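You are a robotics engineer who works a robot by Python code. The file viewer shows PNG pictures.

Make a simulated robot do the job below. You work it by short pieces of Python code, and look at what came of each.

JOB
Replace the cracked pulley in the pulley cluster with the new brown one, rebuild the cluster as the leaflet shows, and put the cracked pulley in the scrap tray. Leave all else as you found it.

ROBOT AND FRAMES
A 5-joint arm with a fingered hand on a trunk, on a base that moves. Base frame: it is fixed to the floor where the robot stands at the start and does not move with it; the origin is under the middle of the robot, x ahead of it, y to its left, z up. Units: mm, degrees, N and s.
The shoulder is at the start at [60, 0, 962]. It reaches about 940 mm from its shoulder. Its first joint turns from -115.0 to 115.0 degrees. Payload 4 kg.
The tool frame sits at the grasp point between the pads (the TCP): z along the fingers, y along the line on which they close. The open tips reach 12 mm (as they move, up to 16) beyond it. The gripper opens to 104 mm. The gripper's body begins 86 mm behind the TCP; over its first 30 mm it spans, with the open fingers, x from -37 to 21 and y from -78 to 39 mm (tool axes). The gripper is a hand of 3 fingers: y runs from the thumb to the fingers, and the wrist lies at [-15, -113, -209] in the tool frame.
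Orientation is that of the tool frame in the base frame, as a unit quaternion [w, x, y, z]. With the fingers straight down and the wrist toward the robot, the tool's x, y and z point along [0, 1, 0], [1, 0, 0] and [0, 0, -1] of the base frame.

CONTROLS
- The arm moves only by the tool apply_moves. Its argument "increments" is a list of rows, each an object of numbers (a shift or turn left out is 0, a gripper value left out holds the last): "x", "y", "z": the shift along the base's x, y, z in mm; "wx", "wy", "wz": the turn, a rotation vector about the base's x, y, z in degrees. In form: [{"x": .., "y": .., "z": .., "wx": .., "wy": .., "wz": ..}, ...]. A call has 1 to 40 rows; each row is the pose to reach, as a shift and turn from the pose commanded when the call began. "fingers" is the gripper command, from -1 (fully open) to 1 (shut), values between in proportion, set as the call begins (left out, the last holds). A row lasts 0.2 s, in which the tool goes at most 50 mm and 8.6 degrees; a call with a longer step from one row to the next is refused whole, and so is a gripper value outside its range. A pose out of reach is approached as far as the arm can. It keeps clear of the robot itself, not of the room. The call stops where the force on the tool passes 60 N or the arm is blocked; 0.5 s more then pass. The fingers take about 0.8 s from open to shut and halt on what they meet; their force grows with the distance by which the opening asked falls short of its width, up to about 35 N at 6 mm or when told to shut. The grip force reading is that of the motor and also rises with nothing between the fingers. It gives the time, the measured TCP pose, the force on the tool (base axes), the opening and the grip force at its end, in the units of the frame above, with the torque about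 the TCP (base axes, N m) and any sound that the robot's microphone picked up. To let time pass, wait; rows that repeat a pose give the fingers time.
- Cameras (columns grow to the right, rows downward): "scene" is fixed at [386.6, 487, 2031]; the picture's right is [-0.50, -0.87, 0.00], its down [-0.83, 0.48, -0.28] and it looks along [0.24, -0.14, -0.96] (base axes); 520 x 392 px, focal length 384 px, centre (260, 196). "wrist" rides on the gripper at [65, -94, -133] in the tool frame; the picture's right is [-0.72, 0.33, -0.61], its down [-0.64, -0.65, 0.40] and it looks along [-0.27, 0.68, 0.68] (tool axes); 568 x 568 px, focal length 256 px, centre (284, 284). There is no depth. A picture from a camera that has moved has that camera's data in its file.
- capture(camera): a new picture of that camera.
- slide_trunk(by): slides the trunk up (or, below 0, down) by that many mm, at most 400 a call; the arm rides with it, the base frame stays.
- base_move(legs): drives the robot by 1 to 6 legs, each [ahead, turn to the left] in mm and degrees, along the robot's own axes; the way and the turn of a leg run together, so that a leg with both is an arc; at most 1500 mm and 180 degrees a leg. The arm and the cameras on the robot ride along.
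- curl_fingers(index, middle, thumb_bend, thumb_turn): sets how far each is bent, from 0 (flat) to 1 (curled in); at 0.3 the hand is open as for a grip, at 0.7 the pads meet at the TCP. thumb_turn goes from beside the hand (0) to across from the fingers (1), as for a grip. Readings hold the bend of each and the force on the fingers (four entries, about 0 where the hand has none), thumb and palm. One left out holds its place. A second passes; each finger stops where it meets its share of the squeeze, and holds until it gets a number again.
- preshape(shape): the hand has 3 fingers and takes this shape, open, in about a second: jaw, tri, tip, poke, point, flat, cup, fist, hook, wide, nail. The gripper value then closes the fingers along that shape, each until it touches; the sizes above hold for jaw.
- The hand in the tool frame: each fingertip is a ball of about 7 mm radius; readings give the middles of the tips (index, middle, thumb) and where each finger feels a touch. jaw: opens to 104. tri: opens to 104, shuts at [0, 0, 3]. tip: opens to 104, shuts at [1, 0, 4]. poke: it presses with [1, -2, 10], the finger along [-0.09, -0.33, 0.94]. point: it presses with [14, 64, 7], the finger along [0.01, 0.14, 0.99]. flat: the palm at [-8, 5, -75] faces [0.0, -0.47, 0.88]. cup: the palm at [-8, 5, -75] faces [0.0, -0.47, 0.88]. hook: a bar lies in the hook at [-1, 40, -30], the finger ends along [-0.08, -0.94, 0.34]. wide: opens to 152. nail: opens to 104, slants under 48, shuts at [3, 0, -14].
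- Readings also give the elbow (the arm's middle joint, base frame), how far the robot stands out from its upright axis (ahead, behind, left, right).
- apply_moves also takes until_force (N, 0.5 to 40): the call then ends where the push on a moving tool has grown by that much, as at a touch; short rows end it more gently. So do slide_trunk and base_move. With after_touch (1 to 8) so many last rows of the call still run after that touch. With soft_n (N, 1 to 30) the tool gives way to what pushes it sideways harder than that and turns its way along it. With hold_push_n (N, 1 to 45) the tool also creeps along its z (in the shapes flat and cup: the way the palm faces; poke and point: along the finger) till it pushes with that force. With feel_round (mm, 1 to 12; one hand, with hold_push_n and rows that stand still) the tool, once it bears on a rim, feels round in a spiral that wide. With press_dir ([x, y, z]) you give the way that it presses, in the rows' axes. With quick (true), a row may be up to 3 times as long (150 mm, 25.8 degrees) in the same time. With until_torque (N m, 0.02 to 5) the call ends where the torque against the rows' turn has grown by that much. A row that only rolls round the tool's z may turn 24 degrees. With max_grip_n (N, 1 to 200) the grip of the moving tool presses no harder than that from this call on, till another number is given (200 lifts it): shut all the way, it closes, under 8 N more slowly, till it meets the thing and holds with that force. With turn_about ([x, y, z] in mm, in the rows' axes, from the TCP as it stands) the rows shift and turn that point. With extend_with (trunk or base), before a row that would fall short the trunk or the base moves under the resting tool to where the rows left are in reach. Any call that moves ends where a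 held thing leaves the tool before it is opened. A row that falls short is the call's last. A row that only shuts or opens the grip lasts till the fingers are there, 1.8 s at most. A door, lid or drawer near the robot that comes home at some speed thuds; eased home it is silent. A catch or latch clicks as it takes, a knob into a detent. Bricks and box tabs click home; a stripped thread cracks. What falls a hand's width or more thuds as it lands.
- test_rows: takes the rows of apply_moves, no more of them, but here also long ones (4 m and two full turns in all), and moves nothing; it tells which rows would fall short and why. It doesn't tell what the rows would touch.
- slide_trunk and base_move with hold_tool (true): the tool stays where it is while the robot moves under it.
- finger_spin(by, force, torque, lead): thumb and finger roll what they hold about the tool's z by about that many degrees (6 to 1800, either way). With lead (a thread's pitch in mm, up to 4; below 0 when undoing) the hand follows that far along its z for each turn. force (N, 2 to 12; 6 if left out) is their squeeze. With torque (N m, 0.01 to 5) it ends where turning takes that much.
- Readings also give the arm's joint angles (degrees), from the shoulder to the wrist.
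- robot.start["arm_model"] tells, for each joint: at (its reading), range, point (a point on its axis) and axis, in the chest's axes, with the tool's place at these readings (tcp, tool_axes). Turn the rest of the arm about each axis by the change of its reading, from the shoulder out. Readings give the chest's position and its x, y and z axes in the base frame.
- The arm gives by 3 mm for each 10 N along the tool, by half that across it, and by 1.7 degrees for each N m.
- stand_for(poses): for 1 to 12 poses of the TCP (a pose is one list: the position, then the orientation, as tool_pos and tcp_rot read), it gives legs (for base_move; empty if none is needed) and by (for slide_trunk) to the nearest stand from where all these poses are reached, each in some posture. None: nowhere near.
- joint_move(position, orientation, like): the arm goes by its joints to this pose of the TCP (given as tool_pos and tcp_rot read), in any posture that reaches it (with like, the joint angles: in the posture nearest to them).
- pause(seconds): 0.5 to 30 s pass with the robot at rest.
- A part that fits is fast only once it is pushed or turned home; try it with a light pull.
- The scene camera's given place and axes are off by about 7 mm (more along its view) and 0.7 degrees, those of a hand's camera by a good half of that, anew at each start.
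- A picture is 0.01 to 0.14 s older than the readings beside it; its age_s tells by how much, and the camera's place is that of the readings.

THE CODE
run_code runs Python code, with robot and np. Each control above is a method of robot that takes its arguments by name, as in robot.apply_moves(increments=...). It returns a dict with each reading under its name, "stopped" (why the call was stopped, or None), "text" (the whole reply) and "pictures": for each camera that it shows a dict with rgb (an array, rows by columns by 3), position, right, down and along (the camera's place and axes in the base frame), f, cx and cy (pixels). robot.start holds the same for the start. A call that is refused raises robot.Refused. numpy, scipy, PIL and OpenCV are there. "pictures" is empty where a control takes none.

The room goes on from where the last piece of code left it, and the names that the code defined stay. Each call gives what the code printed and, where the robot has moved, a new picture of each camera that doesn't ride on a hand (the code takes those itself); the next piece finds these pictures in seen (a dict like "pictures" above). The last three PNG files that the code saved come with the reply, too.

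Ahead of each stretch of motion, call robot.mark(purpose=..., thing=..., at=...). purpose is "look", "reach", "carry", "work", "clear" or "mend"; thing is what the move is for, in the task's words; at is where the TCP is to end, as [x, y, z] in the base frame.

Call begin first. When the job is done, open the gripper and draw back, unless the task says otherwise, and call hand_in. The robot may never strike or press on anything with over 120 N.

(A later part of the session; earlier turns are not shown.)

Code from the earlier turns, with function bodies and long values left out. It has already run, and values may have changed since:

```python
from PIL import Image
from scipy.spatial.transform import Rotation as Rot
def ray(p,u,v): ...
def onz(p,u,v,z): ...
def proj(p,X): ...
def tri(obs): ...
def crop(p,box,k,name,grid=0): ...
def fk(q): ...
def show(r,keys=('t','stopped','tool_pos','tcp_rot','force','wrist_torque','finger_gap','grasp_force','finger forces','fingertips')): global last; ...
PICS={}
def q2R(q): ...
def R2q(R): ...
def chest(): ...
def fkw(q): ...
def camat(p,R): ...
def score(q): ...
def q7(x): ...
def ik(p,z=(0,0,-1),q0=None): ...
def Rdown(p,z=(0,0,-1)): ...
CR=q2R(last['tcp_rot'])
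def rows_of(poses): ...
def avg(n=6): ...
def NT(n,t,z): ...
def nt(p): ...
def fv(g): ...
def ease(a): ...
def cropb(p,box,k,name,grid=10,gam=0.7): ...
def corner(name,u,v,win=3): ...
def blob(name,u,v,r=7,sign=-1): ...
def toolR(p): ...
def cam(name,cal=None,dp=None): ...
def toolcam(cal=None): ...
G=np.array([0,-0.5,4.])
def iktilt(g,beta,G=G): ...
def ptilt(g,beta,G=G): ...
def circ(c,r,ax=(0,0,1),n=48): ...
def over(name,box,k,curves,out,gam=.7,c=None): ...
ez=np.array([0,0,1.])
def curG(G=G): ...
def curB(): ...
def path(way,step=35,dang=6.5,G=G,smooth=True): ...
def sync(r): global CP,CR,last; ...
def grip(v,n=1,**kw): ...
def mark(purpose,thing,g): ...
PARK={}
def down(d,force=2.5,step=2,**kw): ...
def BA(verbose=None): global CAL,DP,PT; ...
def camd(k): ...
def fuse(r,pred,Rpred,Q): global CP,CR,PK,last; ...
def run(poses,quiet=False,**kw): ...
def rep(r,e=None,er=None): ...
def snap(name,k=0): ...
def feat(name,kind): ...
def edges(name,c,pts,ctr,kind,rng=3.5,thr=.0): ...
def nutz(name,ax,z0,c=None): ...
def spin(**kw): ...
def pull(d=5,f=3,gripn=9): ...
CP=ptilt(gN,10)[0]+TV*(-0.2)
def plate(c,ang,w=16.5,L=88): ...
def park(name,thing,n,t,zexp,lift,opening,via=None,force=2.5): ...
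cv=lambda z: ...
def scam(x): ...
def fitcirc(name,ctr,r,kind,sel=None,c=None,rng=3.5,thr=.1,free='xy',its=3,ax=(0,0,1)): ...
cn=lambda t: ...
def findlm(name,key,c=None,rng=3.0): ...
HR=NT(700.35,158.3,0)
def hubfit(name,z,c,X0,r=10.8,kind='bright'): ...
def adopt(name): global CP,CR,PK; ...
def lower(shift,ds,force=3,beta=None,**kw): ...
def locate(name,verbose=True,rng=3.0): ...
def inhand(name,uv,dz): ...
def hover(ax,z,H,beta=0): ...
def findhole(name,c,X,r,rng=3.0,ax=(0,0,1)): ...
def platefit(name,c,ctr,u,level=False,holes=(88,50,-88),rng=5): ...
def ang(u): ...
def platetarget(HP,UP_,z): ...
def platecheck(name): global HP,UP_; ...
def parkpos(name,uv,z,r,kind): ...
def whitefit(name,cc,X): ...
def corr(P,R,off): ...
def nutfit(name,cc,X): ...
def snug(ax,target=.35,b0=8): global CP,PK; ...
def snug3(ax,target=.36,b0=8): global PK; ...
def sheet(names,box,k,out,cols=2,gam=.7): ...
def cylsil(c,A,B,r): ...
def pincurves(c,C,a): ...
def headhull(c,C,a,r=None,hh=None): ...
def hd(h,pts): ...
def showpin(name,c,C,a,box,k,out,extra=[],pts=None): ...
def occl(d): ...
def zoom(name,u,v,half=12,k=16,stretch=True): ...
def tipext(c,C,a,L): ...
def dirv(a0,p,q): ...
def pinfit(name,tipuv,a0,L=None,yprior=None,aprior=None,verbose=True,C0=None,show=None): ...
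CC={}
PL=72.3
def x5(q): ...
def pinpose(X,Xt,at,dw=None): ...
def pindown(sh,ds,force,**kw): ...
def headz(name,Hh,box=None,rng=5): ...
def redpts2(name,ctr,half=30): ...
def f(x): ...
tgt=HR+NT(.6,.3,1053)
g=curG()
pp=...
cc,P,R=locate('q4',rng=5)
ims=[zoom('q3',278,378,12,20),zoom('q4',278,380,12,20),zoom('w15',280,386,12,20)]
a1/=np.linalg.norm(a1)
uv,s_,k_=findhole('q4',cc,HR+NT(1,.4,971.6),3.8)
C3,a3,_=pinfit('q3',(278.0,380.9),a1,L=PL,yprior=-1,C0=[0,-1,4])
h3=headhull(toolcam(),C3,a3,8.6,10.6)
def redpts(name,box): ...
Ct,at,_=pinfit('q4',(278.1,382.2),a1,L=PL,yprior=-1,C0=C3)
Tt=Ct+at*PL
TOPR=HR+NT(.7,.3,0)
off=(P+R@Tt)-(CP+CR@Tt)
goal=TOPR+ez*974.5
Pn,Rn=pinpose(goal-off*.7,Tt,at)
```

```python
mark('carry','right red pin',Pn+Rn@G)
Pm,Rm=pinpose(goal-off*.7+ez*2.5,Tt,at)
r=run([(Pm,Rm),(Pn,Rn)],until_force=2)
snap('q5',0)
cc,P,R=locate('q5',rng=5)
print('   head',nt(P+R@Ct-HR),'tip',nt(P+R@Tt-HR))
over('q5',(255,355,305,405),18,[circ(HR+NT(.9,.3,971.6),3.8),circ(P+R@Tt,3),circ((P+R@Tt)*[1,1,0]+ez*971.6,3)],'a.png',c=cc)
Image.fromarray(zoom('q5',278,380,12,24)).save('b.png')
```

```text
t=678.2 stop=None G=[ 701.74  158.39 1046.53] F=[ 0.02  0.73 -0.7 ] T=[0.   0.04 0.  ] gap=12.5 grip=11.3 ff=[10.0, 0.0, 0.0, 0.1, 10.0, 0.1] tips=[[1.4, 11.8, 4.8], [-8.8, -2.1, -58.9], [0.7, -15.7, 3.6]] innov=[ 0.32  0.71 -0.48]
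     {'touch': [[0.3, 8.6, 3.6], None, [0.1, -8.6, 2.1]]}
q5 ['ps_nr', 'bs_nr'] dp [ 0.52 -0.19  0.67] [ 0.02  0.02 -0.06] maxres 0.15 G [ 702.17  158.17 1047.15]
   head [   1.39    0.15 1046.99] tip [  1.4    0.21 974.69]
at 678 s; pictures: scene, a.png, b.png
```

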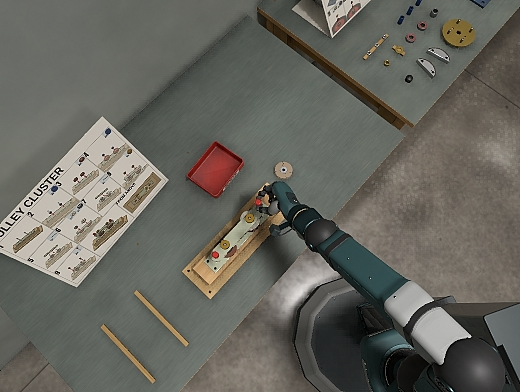

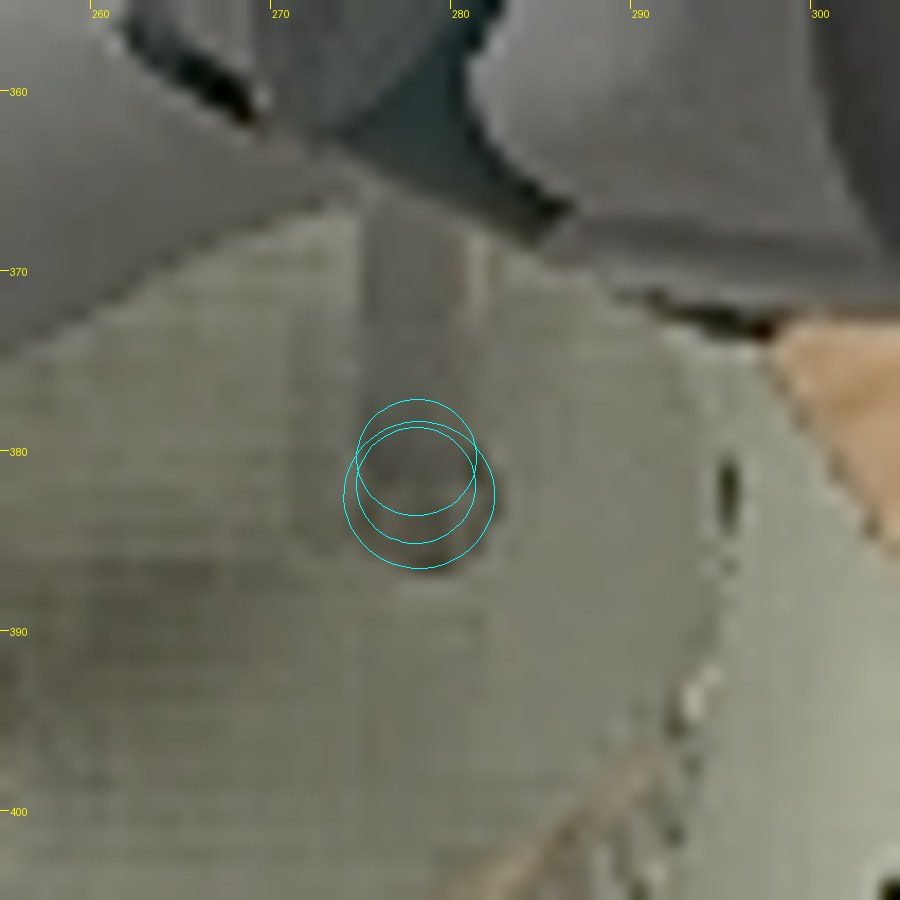

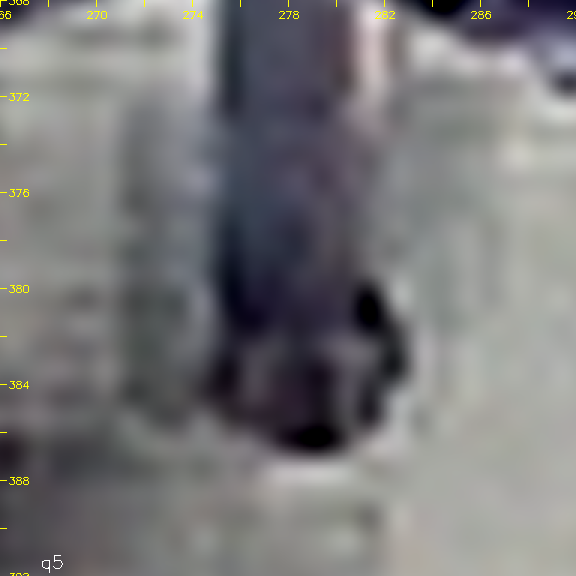

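```python
sh=NT(-.8,-.15,0)
mark('carry','right red pin',curG()+sh-ez*28)
r=pindown(sh,[.5,2,3.5,5,8,12,16,19,21,23,25,28],3)
snap('q6',0)
cc,P,R=locate('q6',rng=5)
print('   head',nt(P+R@Ct-HR),'tip',nt(P+R@Tt-HR))
over('q6',(240,300,320,400),10,[circ(HR+NT(.9,.3,971.6),3.8)],'a.png',c=cc)
```

```text
t=681.7 stop=None G=[ 700.72  158.47 1018.43] F=[ 0.17 -0.47  0.7 ] T=[ 0.02 -0.02  0.03] gap=12.5 grip=10.5 ff=[10.3, 0.1, 0.0, 0.0, 10.1, 0.1] tips=[[1.4, 11.8, 4.8], [-8.8, -2.1, -58.9], [0.7, -15.7, 3.6]] innov=[-1.21  0.94 -0.46]
     {'touch': [[-0.4, 8.2, 3.9], None, [0.2, -9.1, 3.1]]}
q6 ['ps_nr', 'bs_nr'] dp [-0.57  0.3   1.  ] [-0.03  0.01  0.  ] maxres 0.06 G [ 700.11  158.7  1019.43]
   head [  -0.68    0.68 1019.26] tip [ -0.54   0.68 946.97]
at 682 s; pictures: scene, a.png
```

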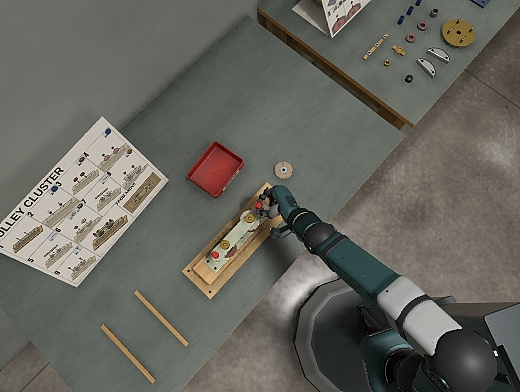

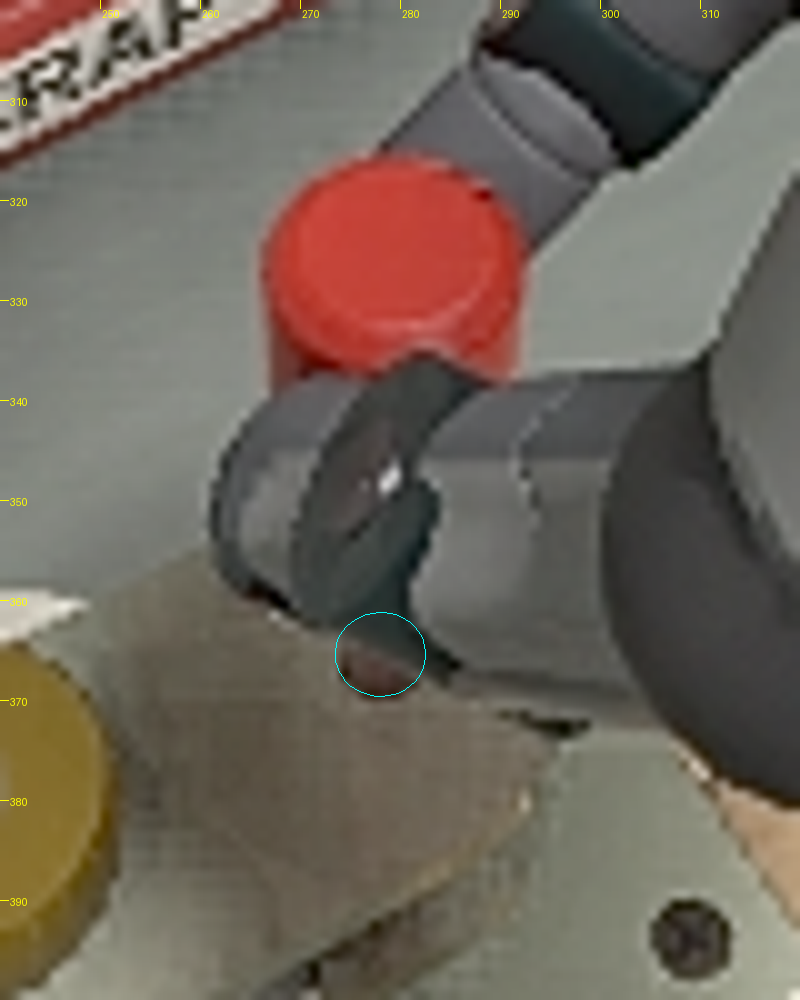

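```python
sh=NT(1.0,-.4,0)
mark('work','right red pin',curG()+sh-ez*37)
r=pindown(sh,[1,4,8,12,16,20,24,28,31,33.5,36,38,39.5,41,42,42.8],14,max_grip_n=15,fingers=1)
print(r['text'][-120:])
snap('q7',0)
cc,P,R=locate('q7',rng=5)
print('   head',nt(P+R@Ct-HR),'tip',nt(P+R@Tt-HR))
def redpts(name,box): return redpts2(name,(280,333),22)
print('q7',headz('q7',HR),'w14',headz('w14',HR))
over('q7',(240,300,320,400),10,[circ(HR+NT(.9,.3,971.6),3.8)],'a.png',c=cc)
```

```text
t=685.3 stop=None G=[701.57 157.91 976.72] F=[-1.31  0.52 12.1 ] T=[ 0.   -0.05  0.04] gap=12.8 grip=15.2 ff=[15.8, 0.0, 0.0, 0.0, 17.0, 0.1] tips=[[1.4, 11.8, 4.8], [-8.8, -2.1, -58.9], [1.7, -14.0, 3.3]] innov=[-1.6  -0.94  5.43]
     {'touch': [[0.7, 7.9, 3.9], None, [1.9, -8.8, 3.3]], 'heard': 'snap'}
7, 193.3, 1062.5]
chest axes: [[0.2191, 0.9757, 0.0005], [-0.9757, 0.2191, -0.0009], [-0.001, -0.0003, 1.0]]
heard: snap
q7 ['bs_nr'] dp [ 0.06 -2.    0.94] [-0.03 -0.02 -0.  ] maxres 0.01 G [701.64 155.82 977.71]
   head [  0.85  -2.21 977.54] tip [  1.12  -2.2  905.24]
q7 [ -0.4   -0.63 981.97   8.67  10.9 ] w14 [ -0.14  -0.18 983.39   8.75  10.88]
at 685 s; pictures: scene, a.png
```

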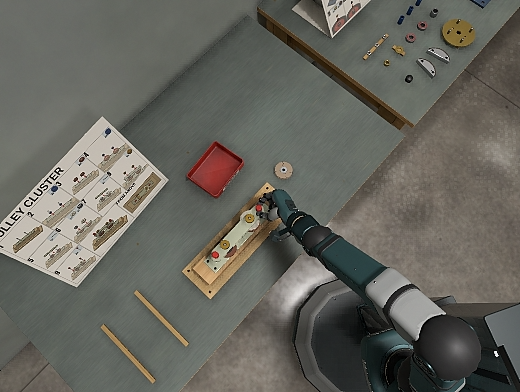

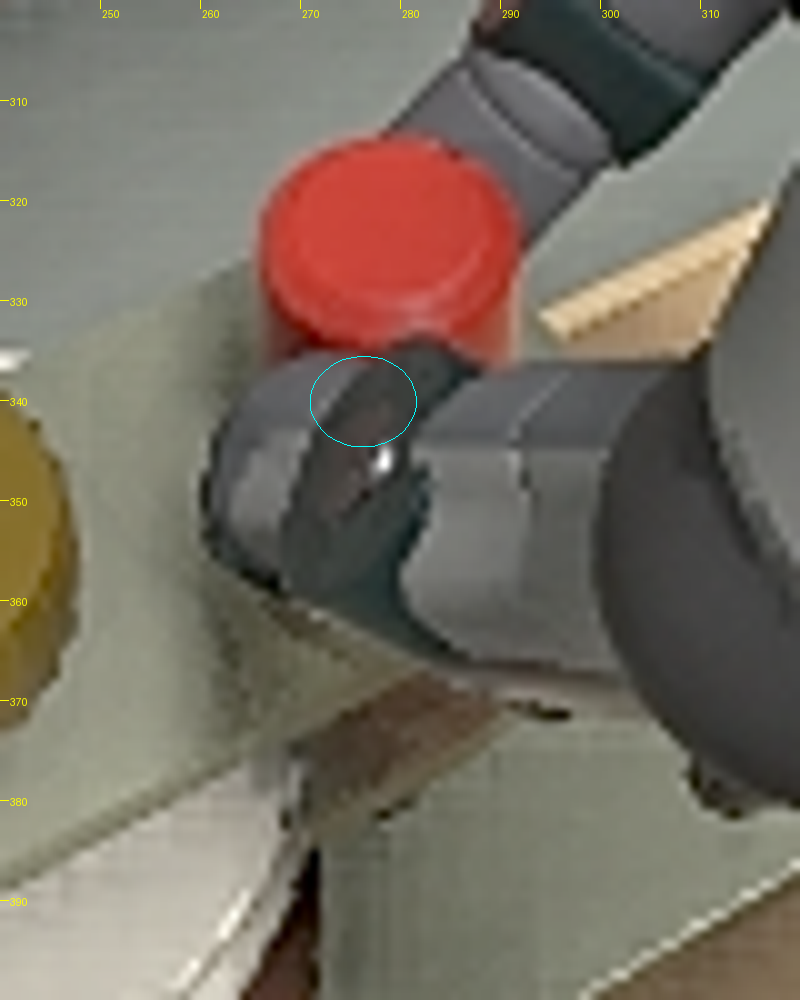

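```python
mark('work','right red pin',curG()+ez*9.5)
X0=CP+CR@Tt
r=run([pinpose(X0+ez*d,Tt,at) for d in (2.5,5,7.5,9,9.6,9.6,9.6)])
snap('q8',0);cc,P,R=locate('q8',rng=5);print('q8',headz('q8',HR))
over('q8',(240,300,320,400),10,[],'a.png',c=cc)
```

```text
t=686.8 stop=None G=[702.01 157.77 985.79] F=[-2.81  1.41 -4.7 ] T=[ 0.03  0.04 -0.04] gap=11.4 grip=15.0 ff=[12.2, 0.0, 0.0, 0.0, 15.0, 0.0] tips=[[-0.8, 12.8, 4.3], [-8.8, -2.1, -58.9], [-1.8, -13.7, 2.1]] innov=[ 0.97 -1.08 -2.85]
     {'mean force': [-2.3, 0.8, -5.19], 'touch': [[0.3, 6.9, 3.9], None, [-1.3, -9.0, 2.9]]}
q8 ['bs_nr'] dp [-0.56  0.86 -0.54] [ 0.02  0.02 -0.  ] maxres 0.01 G [701.41 158.68 985.22]
q8 [ -0.23  -0.19 983.78   8.97  10.9 ]
at 687 s; pictures: scene, a.png
```

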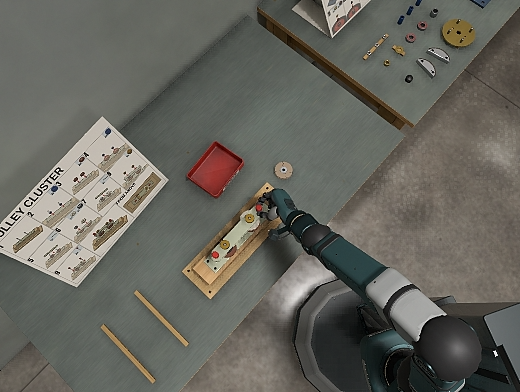

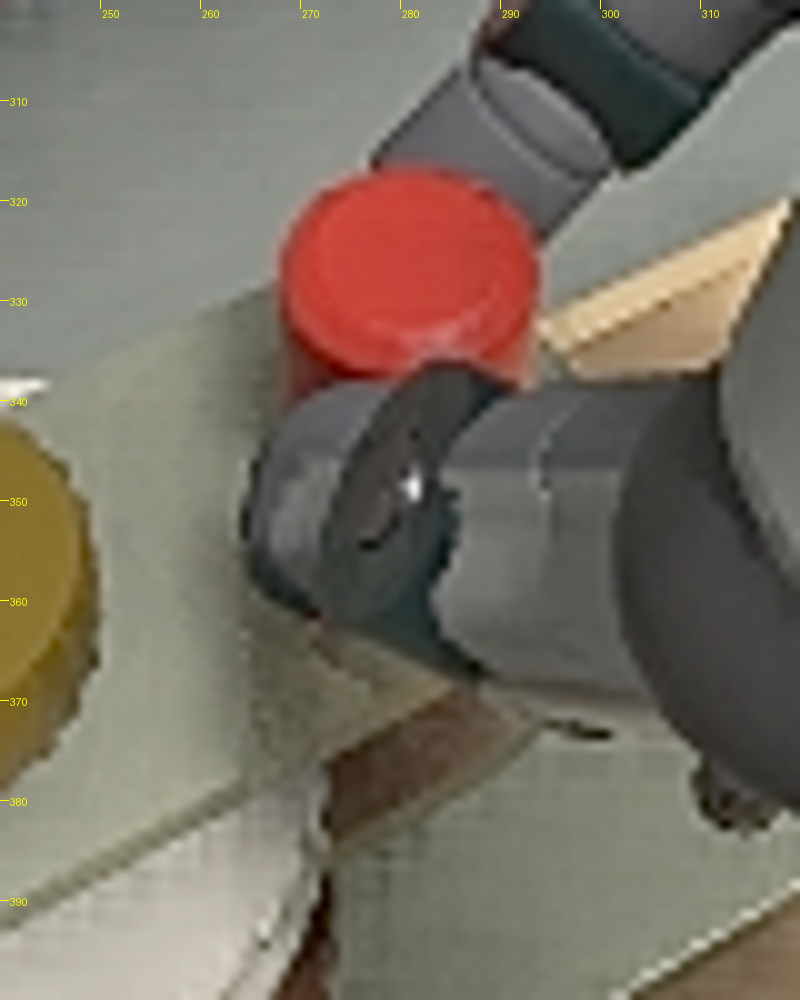

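```python
g=curG();b0=curB()
mark('clear','right red pin',g+ez*35)
r=grip(fv(29))
snap('q9',0);cc,P,R=locate('q9',rng=5);print('q9',headz('q9',HR))
X0=CP+CR@Tt
first=[pinpose(X0+ez*d,Tt,at) for d in (3,10,22)]
tgt=NT(744.2,-9.1,935)
pp=path([(g+ez*48,b0),(NT(725,70,1025),-18),(NT(744,-5,975),0),(tgt,0)],step=42)
pp=[p for p in pp if not((p[0]+p[1]@G)[2]<g[2]+30 and np.linalg.norm((p[0]+p[1]@G-g)[:2])<10)]
print(len(pp),[nt(p[0]+p[1]@G) for p in pp[:3]])
mark('reach','cracked pulley',tgt)
run(first+pp,fingers=fv(76),max_grip_n=12) if False else run(first+pp)
r=robot.preshape(shape='jaw');fuse(r,CP.copy(),CR.copy(),np.eye(3)*.01);rep(r)
snap('z1',2)
cc,P,R=locate('z1',rng=5)
```

```text
t=689.0 stop=None G=[701.96 157.8  985.03] F=[-0.09 -0.6   0.2 ] T=[-0.02  0.02  0.  ] gap=30.2 grip=0.1 ff=[0.0, 0.1, 0.1, 0.1, 0.0, 0.1] tips=[[-0.4, 22.4, 3.5], [-7.4, -4.8, -47.8], [-0.1, -23.0, 2.9]] innov=[-0.24  0.17 -4.43]
     {'mean force': [-0.52, -0.24, -0.6]}
q9 ['bs_nr'] dp [-0.2   0.85 -0.48] [0.02 0.01 0.  ] maxres 0.01 G [701.75 158.7  984.53]
q9 [ -0.25  -0.18 983.27   9.08  10.9 ]
16 [array([ 702.44,  156.11, 1028.15]), array([ 704.97,  146.45, 1032.66]), array([ 707.92,  135.19, 1031.53])]
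t=693.3 stop=None G=[743.82  -9.07 934.58] F=[-0.31 -0.32  1.5 ] T=[0.   0.   0.02] gap=30.2 grip=0.0 ff=[0.0, 0.0, 0.0, 0.0, 0.1, 0.1] tips=[[-0.4, 22.4, 3.5], [-7.4, -4.8, -47.8], [-0.1, -23.0, 2.9]] innov=[-1.61  0.13 -1.9 ]
t=694.2 stop=None G=[743.6   -9.08 934.33] F=[-0.38  0.12  0.3 ] T=[0.   0.01 0.  ] gap=95.1 grip=0.1 ff=[0.0, 0.1, 0.0, 0.0, 0.0, 0.1] tips=[[6.3, 57.0, 3.1], [-11.7, 52.0, 3.6], [0.3, -58.5, 2.4]]
z1 ['bs_nr'] dp [-0.38 -0.83  0.11] [-0.01  0.    0.  ] maxres 0.0 G [743.21  -9.93 934.46]
at 694 s; pictures: scene, z1.png
```

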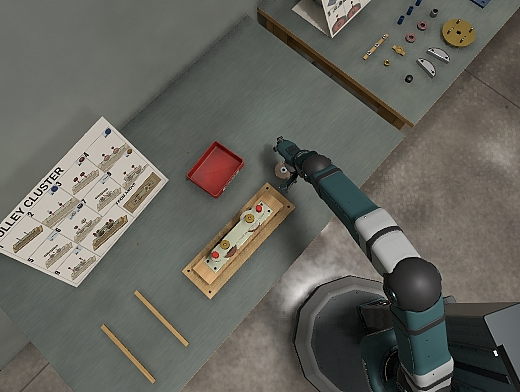

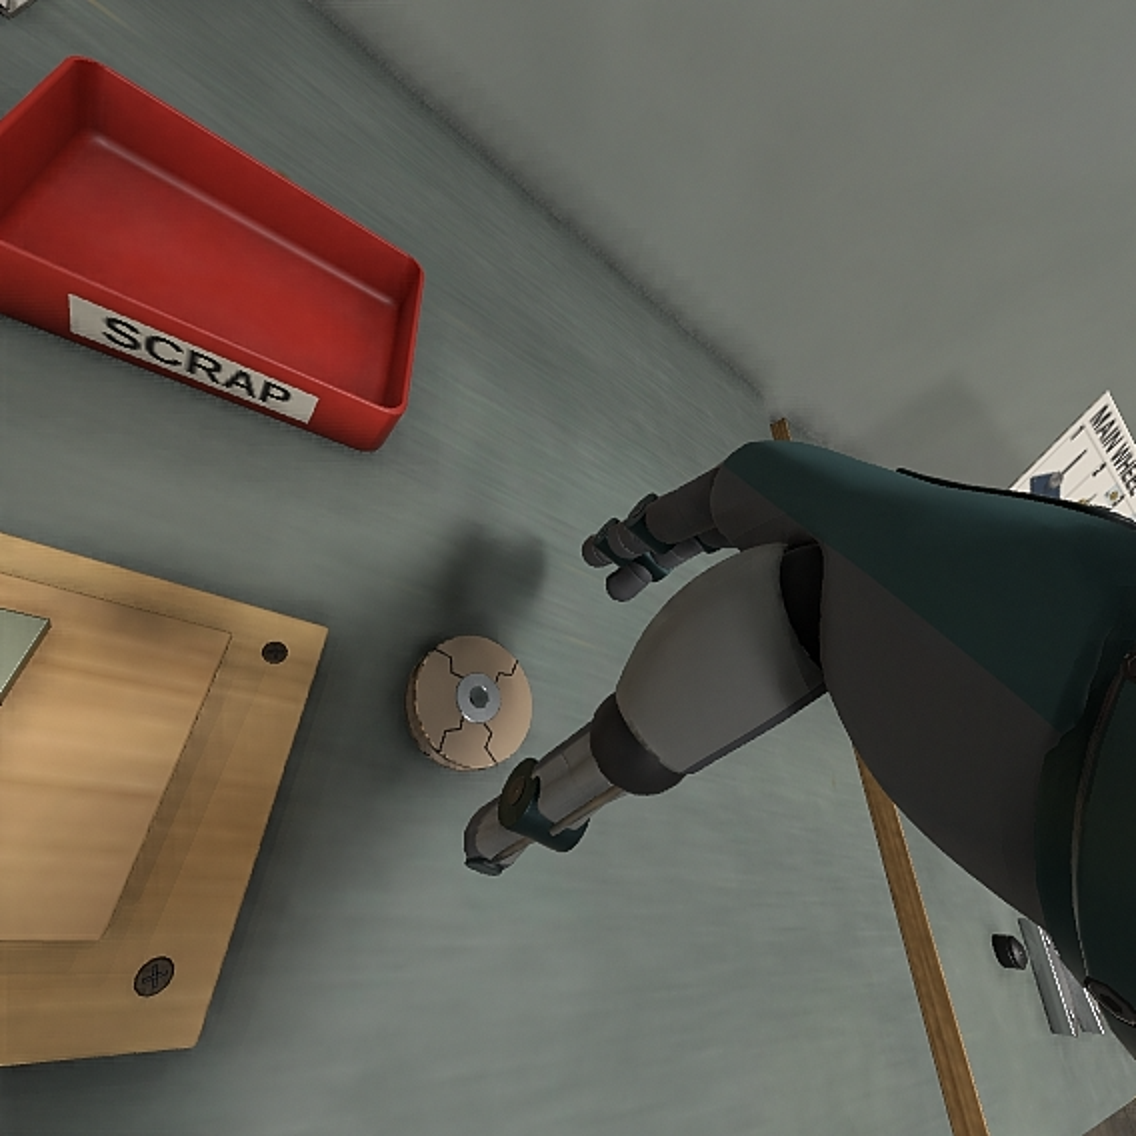

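```python
X=onz(cc,239.3,348.6,875);print('hub',nt(X))
for uv in((236,317.8),(265.8,352),(238,385),(207,350)): print(np.linalg.norm((onz(cc,*uv,875)-X)[:2]).round(1),end=' ')
print()
c4=CC.setdefault('q4',None) or locate('q4',rng=5,verbose=False)[0]
for nm,(u1,v1),(u2,v2) in(('far-left',(39,27),(170.5,294.5)),('far-right',(212.5,131),(247,259.5)),('near-right',(203,206),(285,294))):
    T_,e_=tri([(cc,u1,v1),(c4,u2,v2)]);print(nm,nt(T_),e_)
print('near-left',nt(onz(c4,203,343,891)))
print('floor far-left',nt(tri([(cc,47,68),(c4,181,307.5)])[0]),'far-right',nt(tri([(cc,197,152),(c4,247.5,275)])[0]))
print({k:nt(v) for k,v in PARK.items() if len(v)==3})
```

```text
hub [746.55 -10.54 875.  ]
28.0 27.8 29.7 29.3 
far-left [959.49 216.35 894.3 ] [0.2, 0.2]
far-right [971.95  68.91 899.08] [0.09, 0.09]
near-right [854.97  56.81 901.51] [0.36, 0.36]
near-left [842.47 201.58 891.  ]
floor far-left [949.76 208.58 868.99] far-right [965.52  74.11 868.07]
{'pinL': array([610.98, 464.18, 873.2 ]), 'pinR': array([624.38,  -9.3 , 868.8 ]), 'nutR': array([588.71, 189.65, 872.05]), 'nutL': array([587.81, 320.9 , 868.85]), 'top': array([754.37, 634.1 , 870.15]), 'black': array([586.37, 256.01, 869.4 ]), 'white': array([581.71, 109.16, 868.75]), 'mid': array([682.03, 635.46, 868.8 ]), 'cr': array([744.67, -10.14, 868.55])}
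at 694 s; pictures: none, as the robot has not moved
```

```python
hb=hubfit('z1',875,cc,X);print(nt(hb[0]),hb[1:])
tgt=NT(745.8,-10.0,869.2)
d=(tgt-(P+R@G))*[1,1,0];g=curG();d[2]=tgt[2]-g[2]
mark('reach','cracked pulley',tgt)
r=run([ptilt(g+d*[f1,f1,f2],0) for f1,f2 in((.3,.1),(.7,.35),(1,.62),(1,.8),(1,.9),(1,.96),(1,1))],fingers=fv(78),max_grip_n=12)
snap('z2',0)
cc,P,R=locate('z2',rng=5)
X=onz(cc,*proj(cc,hb[0]),875);hb2=hubfit('z2',875,cc,X);print(nt(hb2[0]),hb2[1:],'tool',R.T@(hb2[0]-P))
cropb(PICS['z2'],(200,240,380,420),5,'a.png')
```

```text
[746.52 -10.75 875.  ] (np.float64(10.29773519788095), 65, 0.17952565738983858)
t=696.0 stop=None G=[746.27  -9.22 868.94] F=[-1.07 -0.08 -0.3 ] T=[0.   0.   0.01] gap=76.1 grip=0.0 ff=[0.0, 0.1, 0.0, 0.1, 0.0, 0.0] tips=[[6.4, 45.9, 4.4], [-10.6, 46.3, 4.2], [-0.2, -47.2, 2.6]] innov=[ 0.51 -0.39 -1.4 ]
z2 ['bs_nr'] dp [ 0.58  0.03 -0.11] [ 0. -0.  0.] maxres 0.0 G [746.86  -9.19 868.84]
[746.8  -11.17 875.  ] (np.float64(11.375660278475113), 40, 0.28717126561485984) tool [-1.86  0.2  -2.16]
at 696 s; pictures: scene, a.png
```

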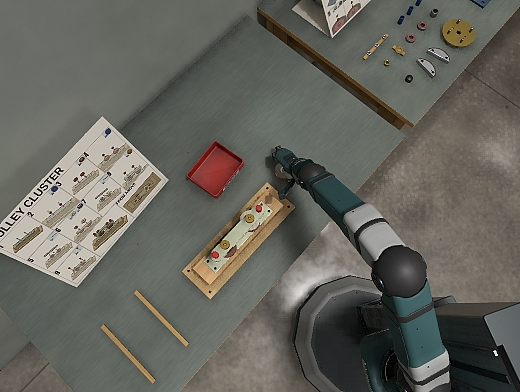

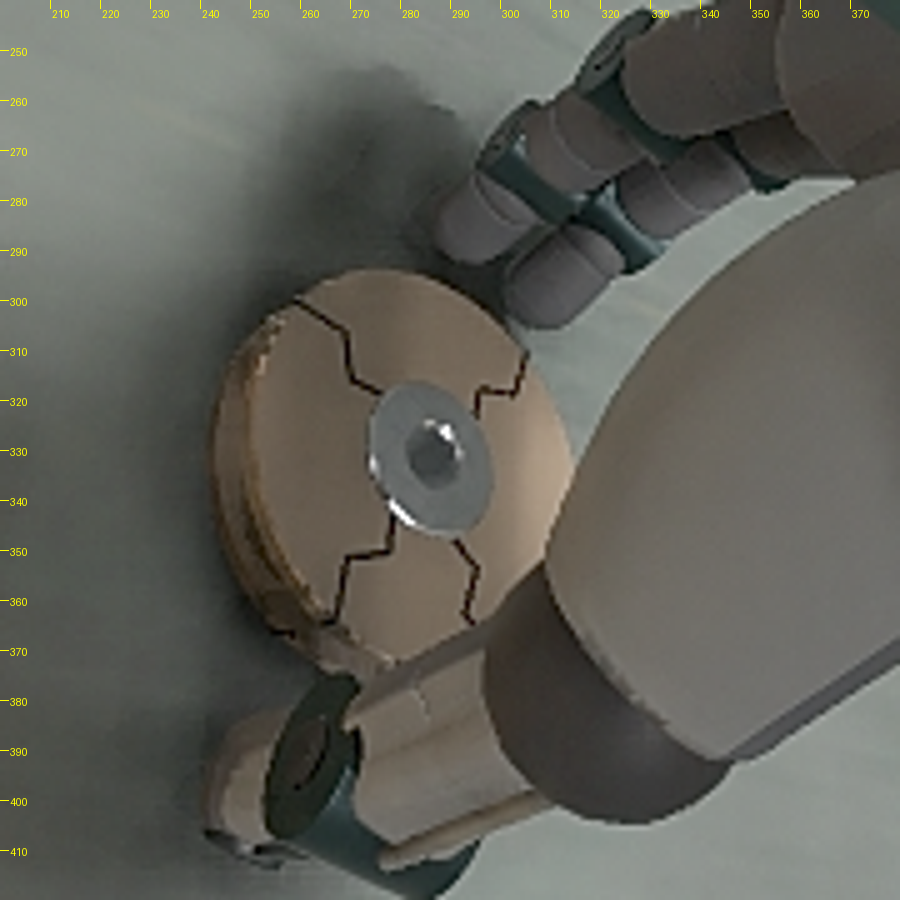

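```python
mark('reach','cracked pulley',curG())
r=grip(1,max_grip_n=12)
snap('z3',0)
tc=toolcam()
cv_=[]
for z in (4,-10,-24,-40):
    for x_,ys in((6,(30,40,50,60)),(0,(-30,-40,-50,-60))):
        cv_.append([np.array([x_,y,z],float) for y in ys]);cv_+=[[np.array([x_,y,z],float)] for y in ys]
over('z3',(200,240,380,440),5,cv_,'a.png',c=tc)
for b in(0,-10,-15,-20):
    q=iktilt(NT(903,136,872),b);print(b,np.round(q,1),nt(fkw(q)[1][:,1]))
```

```text
t=697.5 stop=None G=[746.35  -9.28 868.74] F=[0.22 0.04 0.5 ] T=[0.02 0.03 0.  ] gap=50.6 grip=12.6 ff=[4.7, 2.0, 0.0, 0.1, 7.0, 0.0] tips=[[6.6, 32.0, 4.2], [-10.4, 32.1, 3.9], [-0.1, -34.0, 3.1]] innov=[ 0.42 -0.32 -1.14]
     {'mean force': [0.23, -0.12, -0.07], 'touch': [[6.1, 26.8, 3.6], [-8.2, 25.8, 4.3], [1.0, -28.1, 2.9]]}
0 [67.5 63.3  0.  48.2  0.  31.5 -0. ] [ 0.99 -0.13  0.  ]
-10 [68.2 61.5  0.  52.8  0.  27.6 16.3] [ 0.93 -0.36  0.  ]
-15 [68.5 60.   0.  56.5  0.  24.  24. ] [ 0.89 -0.46  0.  ]
-20 [68.8 58.6  0.  60.5  0.  19.6 31.2] [ 0.84 -0.55  0.  ]
at 698 s; pictures: scene, a.png
```

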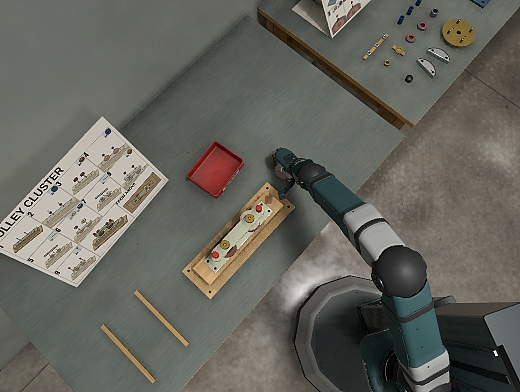

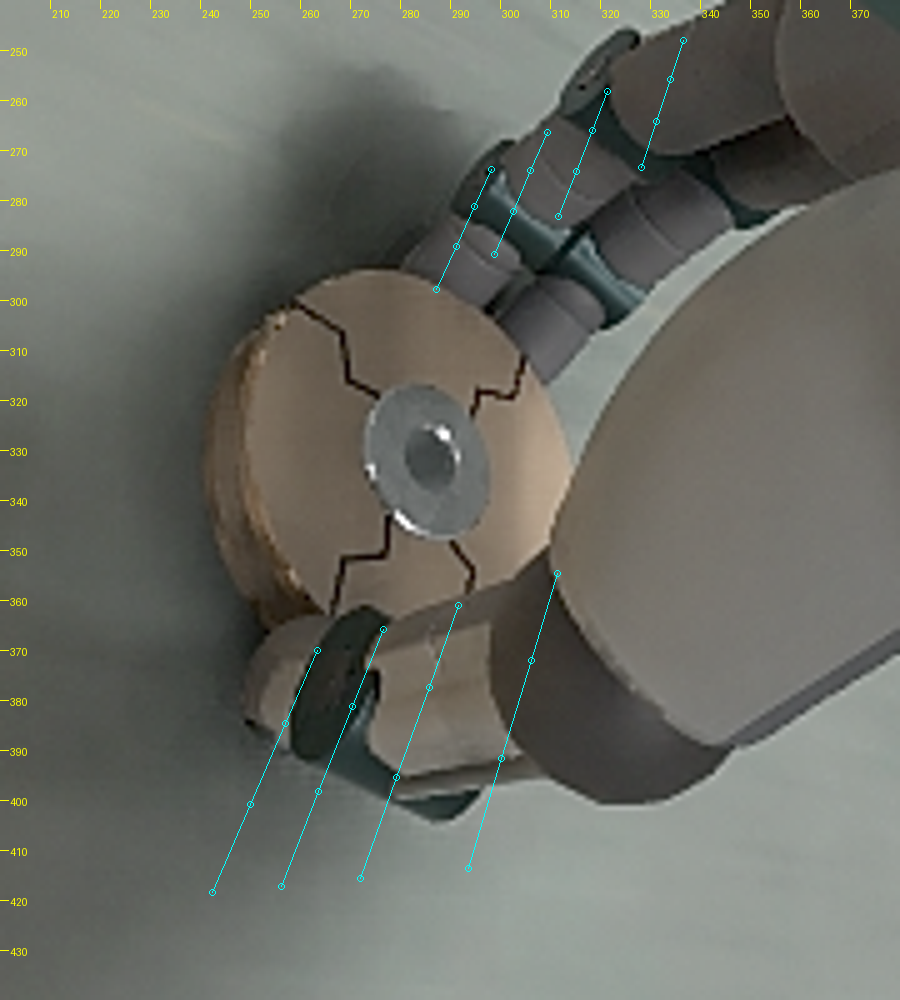

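```python
g=curG();tgt=NT(904,134,932)
mark('carry','cracked pulley',tgt)
run(path([(np.r_[g[:2],915],0),(NT(800,20,950),-6),(NT(895,122,955),-19),(tgt,-20)],step=42))
snap('z4',2)
cc,P,R=locate('z4',rng=5)
```

```text
t=700.4 stop=None G=[904.1  134.06 932.01] F=[ 0.25  0.45 -0.8 ] T=[0.   0.   0.02] gap=48.5 grip=12.1 ff=[7.4, 4.0, 0.0, 0.0, 11.3, 0.0] tips=[[6.6, 32.0, 4.2], [-10.9, 31.0, 3.4], [-0.7, -33.3, 3.4]] innov=[0.55 0.27 0.04]
     {'touch': [[6.0, 27.0, 3.4], [-9.3, 27.4, 4.5], [-0.5, -28.2, 2.1]]}
z4 [] dp [0. 0. 0.] [0. 0. 0.] maxres 0.0 G [904.1  134.07 932.01]
at 700 s; pictures: scene, z4.png
```

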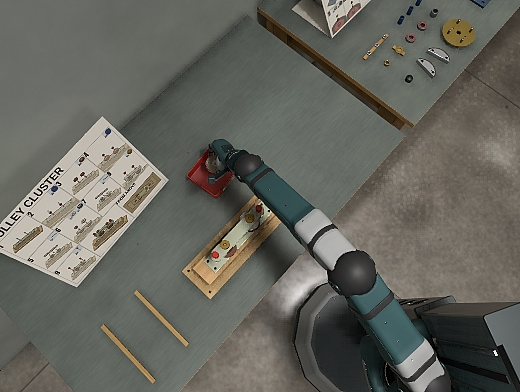

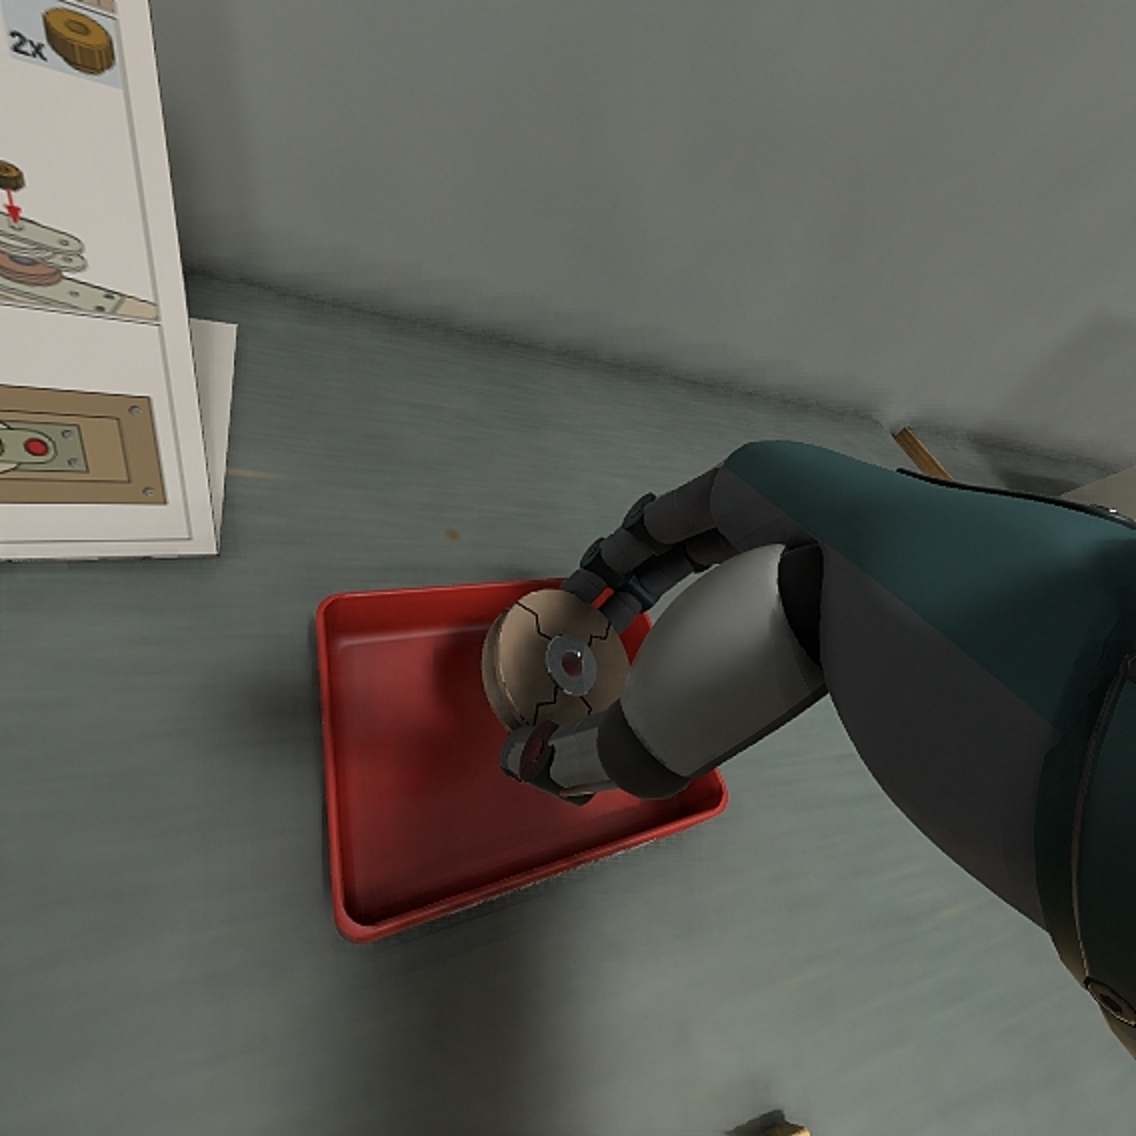

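```python
zr=898
# inner rim lines from this picture
far=[onz(cc,170,299.5,zr),onz(cc,260,293,zr)];near=[onz(cc,190,460,zr),onz(cc,350,405,zr)];left=[onz(cc,163.5,312,zr),onz(cc,172,450,zr)]
for nm,l in(('far',far),('near',near),('left',left)): print(nm,nt(l[0]),nt(l[1]))
def sd(l,X):
    d=(l[1]-l[0])[:2];n_=np.array([-d[1],d[0]])/np.linalg.norm(d)
    if n_@(NT(905,136,0)-l[0])[:2]<0:n_=-n_
    return (X-l[0])[:2]@n_
def chain(pts):
    out=[]
    for p_,q_ in zip(pts,pts[1:]):
        out+=[np.array(p_)*(1-u)+np.array(q_)*u for u in np.linspace(0,1,8)]
    return out
def clear(g,b,op=4):
    P_,R_=ptilt(g,b);S=[]
    for x_ in(6.6,-10.6): S+=chain([(x_,32+op,4,7),(x_,42+op,-13,8.5),(x_,48+op*.7,-35,10),(x_,45,-70,11)])
    S+=chain([(0,-34-op,3,9),(0,-41-op,-15,11),(0,-44-op*.7,-35,14),(0,-45,-70,22)])
    res=[]
    for l in(far,near,left):
        m=1e3
        for s_ in S:
            X=P_+R_@s_[:3];dd=sd(l,X);m=min(m,(np.hypot(max(dd,0),X[2]-zr) if X[2]>zr else dd)-s_[3])
        res.append(round(m,1))
    return res
for n_ in(900,903,906,909): print(n_,clear(NT(n_,134,880),-20))
```

```text
far [954.79 206.22 898.  ] [962.36 129.46 898.  ]
near [843.21 191.97 898.  ] [855.63  73.32 898.  ]
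left [943.22 210.42 898.  ] [850.1  201.74 898.  ]
900 [np.float64(16.8), np.float64(-0.3), np.float64(38.2)]
903 [np.float64(13.8), np.float64(2.4), np.float64(38.5)]
906 [np.float64(10.8), np.float64(5.0), np.float64(38.8)]
909 [np.float64(7.8), np.float64(7.7), np.float64(39.1)]
at 700 s; pictures: none, as the robot has not moved
```

```python
tgt=NT(908.3,135,879)
mark('carry','cracked pulley',tgt)
g=curG()
run([ptilt(NT(906.5,134.5,926),-20),ptilt(NT(908.3,135,912),-20),ptilt(NT(908.3,135,898),-20),ptilt(NT(908.3,135,889),-20)])
r=lower(np.zeros(3),[2,4,6,8,10,12,14,16],force=2.5,beta=-20)
snap('z5',2)
```

```text
t=701.6 stop=None G=[907.95 134.95 889.29] F=[ 0.01 -0.32  0.4 ] T=[-0.03  0.02  0.01] gap=48.5 grip=12.1 ff=[7.4, 4.1, 0.0, 0.1, 11.3, 0.1] tips=[[6.6, 32.0, 4.2], [-10.9, 31.0, 3.4], [-0.7, -33.3, 3.4]] innov=[-1.39 -0.22  1.34]
     {'touch': [[6.0, 27.7, 3.9], [-9.3, 27.3, 4.0], [0.2, -28.1, 3.3]]}
t=703.9 stop=stopped in row 8: the force on the tool changed by as much as was aske G=[908.15 134.93 877.24] F=[-0.5  -0.26  2.  ] T=[-0.03  0.04  0.  ] gap=48.6 grip=11.6 ff=[7.4, 4.5, 0.0, 0.0, 11.7, 0.0] tips=[[6.6, 32.0, 4.2], [-10.9, 31.0, 3.4], [0.7, -32.5, 2.8]] innov=[ 1.05 -0.1   3.95]
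     {'touch': [[6.5, 27.7, 4.3], [-9.7, 25.6, 4.0], [0.5, -26.8, 3.4]]}
at 704 s; pictures: scene, z5.png
```

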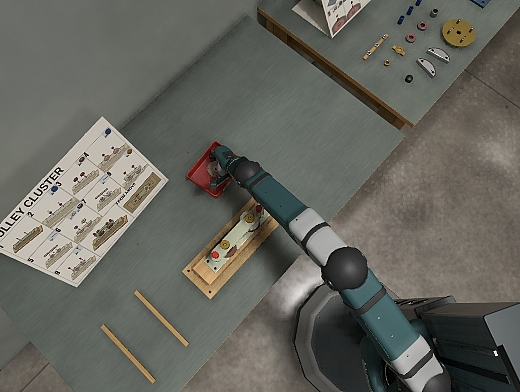

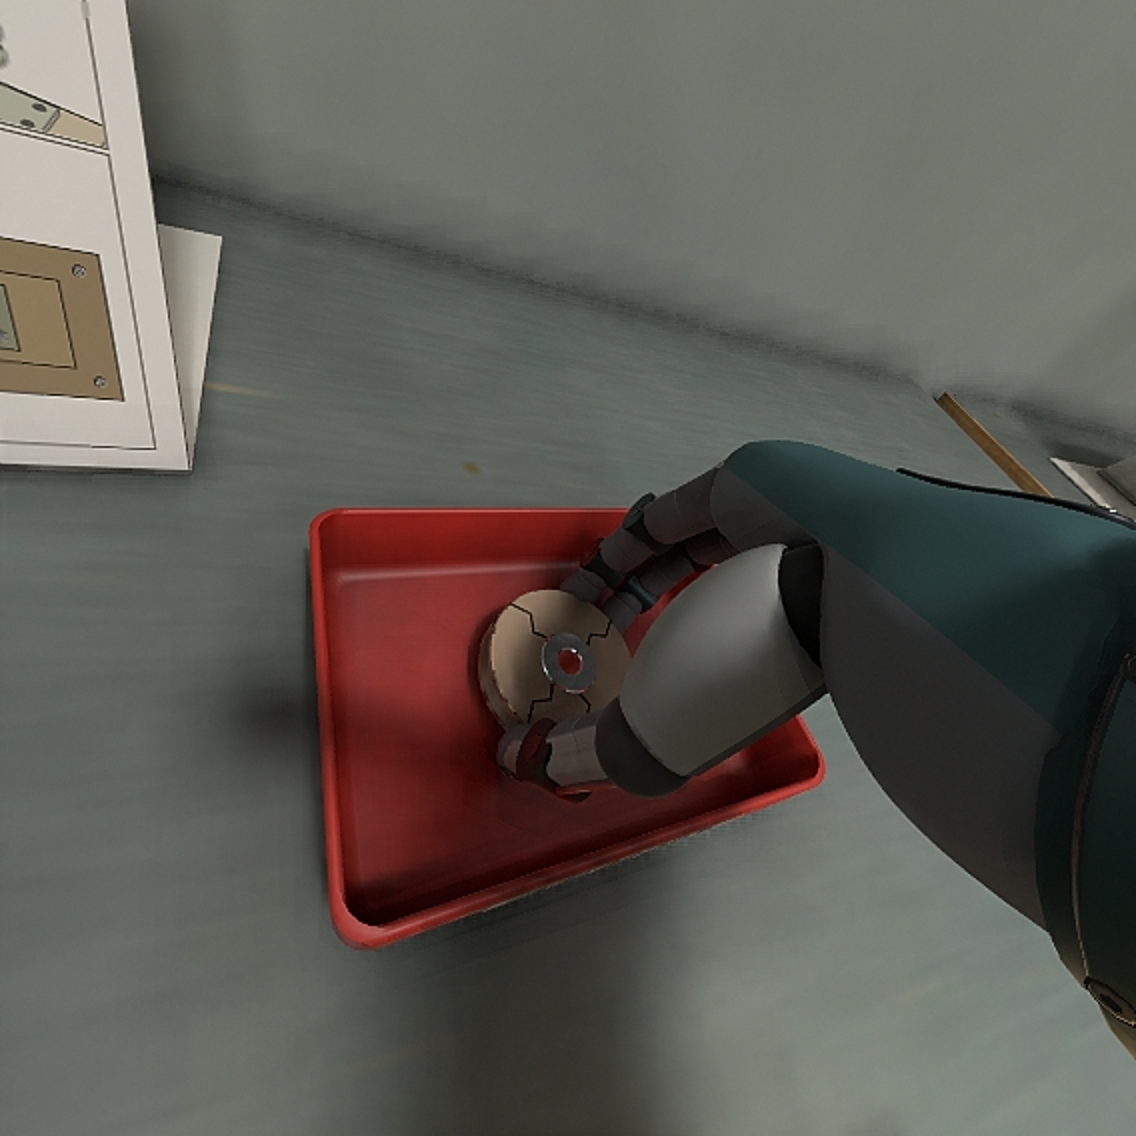

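```python
mark('clear','cracked pulley',curG())
r=grip(fv(62),n=3)
snap('z6',2)
```

```text
t=705.6 stop=None G=[907.93 134.84 876.73] F=[-0.4  -0.61  1.3 ] T=[-0.03 -0.03  0.02] gap=64.4 grip=0.1 ff=[0.0, 0.8, 0.0, 0.0, 0.1, 0.0] tips=[[5.9, 38.3, 3.9], [-10.1, 40.0, 4.5], [-0.6, -40.3, 2.4]] innov=[-1.18 -0.49 -1.  ]
     {'mean force': [-0.2, 0.12, 0.89], 'touch': [None, [-15.2, 40.0, 12.7], None]}
at 706 s; pictures: scene, z6.png
```

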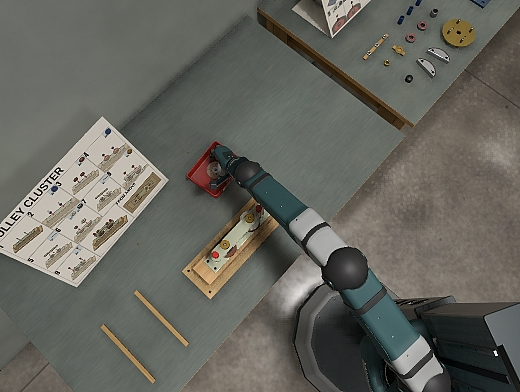

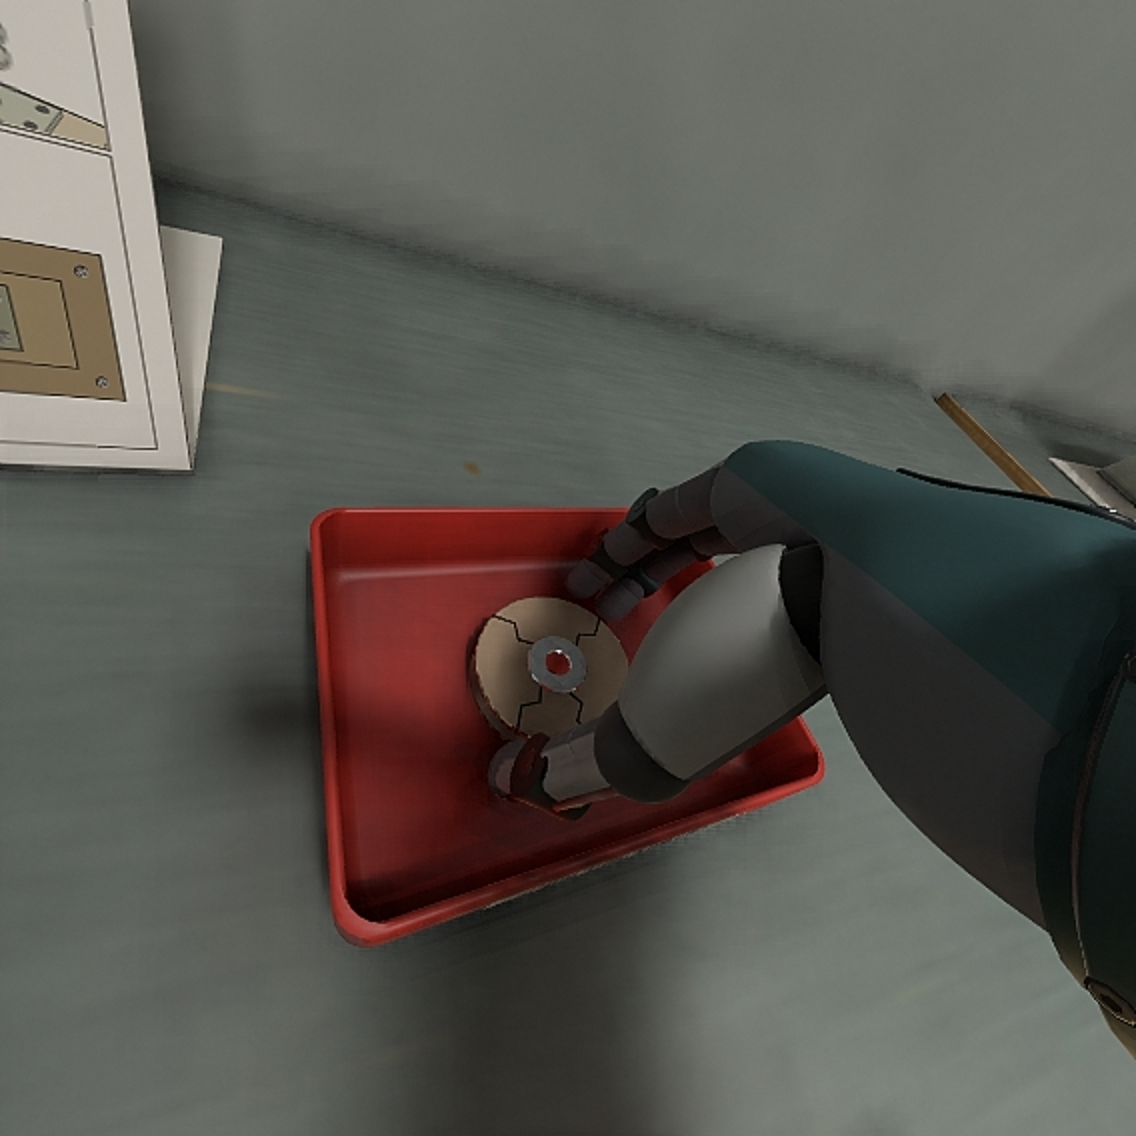

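```python
g=curG();end=NT(560,150,1030)
mark('clear','cracked pulley',end)
run([ptilt(g+ez*d,-20) for d in (4,14,32,52)])
run(path([(NT(900,135,975),-20),(NT(800,138,1075),-22),(NT(650,145,1075),-25),(end,-25)],step=45),fingers=-1)
snap('f1',2)
cc,P,R=locate('f1',rng=5)
Image.fromarray(seen['scene']['rgb']).resize((1040,784),Image.BICUBIC).save('prev.png') if False else None
sc_=robot.capture(camera='scene')['pictures']['scene']['rgb']
Image.fromarray(np.hstack([robot.start['pictures']['scene']['rgb'],sc_])).resize((2080,784),Image.BICUBIC).save('b.png')
```

```text
t=706.8 stop=None G=[908.21 134.66 928.25] F=[ 0.32 -0.31  0.8 ] T=[ 0.01 -0.04 -0.02] gap=63.0 grip=0.0 ff=[0.1, 0.1, 0.0, 0.1, 0.0, 0.0] tips=[[5.9, 38.3, 3.9], [-11.3, 37.6, 4.2], [-0.6, -39.4, 3.1]] innov=[ 1.59 -1.   -1.39]
t=710.1 stop=None G=[ 559.47  150.   1029.86] F=[-0.5  -0.26 -0.1 ] T=[ 0.02 -0.02 -0.01] gap=98.6 grip=0.1 ff=[0.0, 0.0, 0.0, 0.0, 0.0, 0.0] tips=[[5.7, 57.7, 3.6], [-11.3, 59.0, 4.1], [0.2, -59.3, 2.5]] innov=[-1.43  0.02 -0.33]
f1 ['ps_nr', 'ps_fr', 'bs_nr'] dp [-0.7   0.5   2.14] [ 0.    0.   -0.02] maxres 0.09 G [ 558.75  150.49 1032.  ]
at 710 s; pictures: scene, f1.png
```

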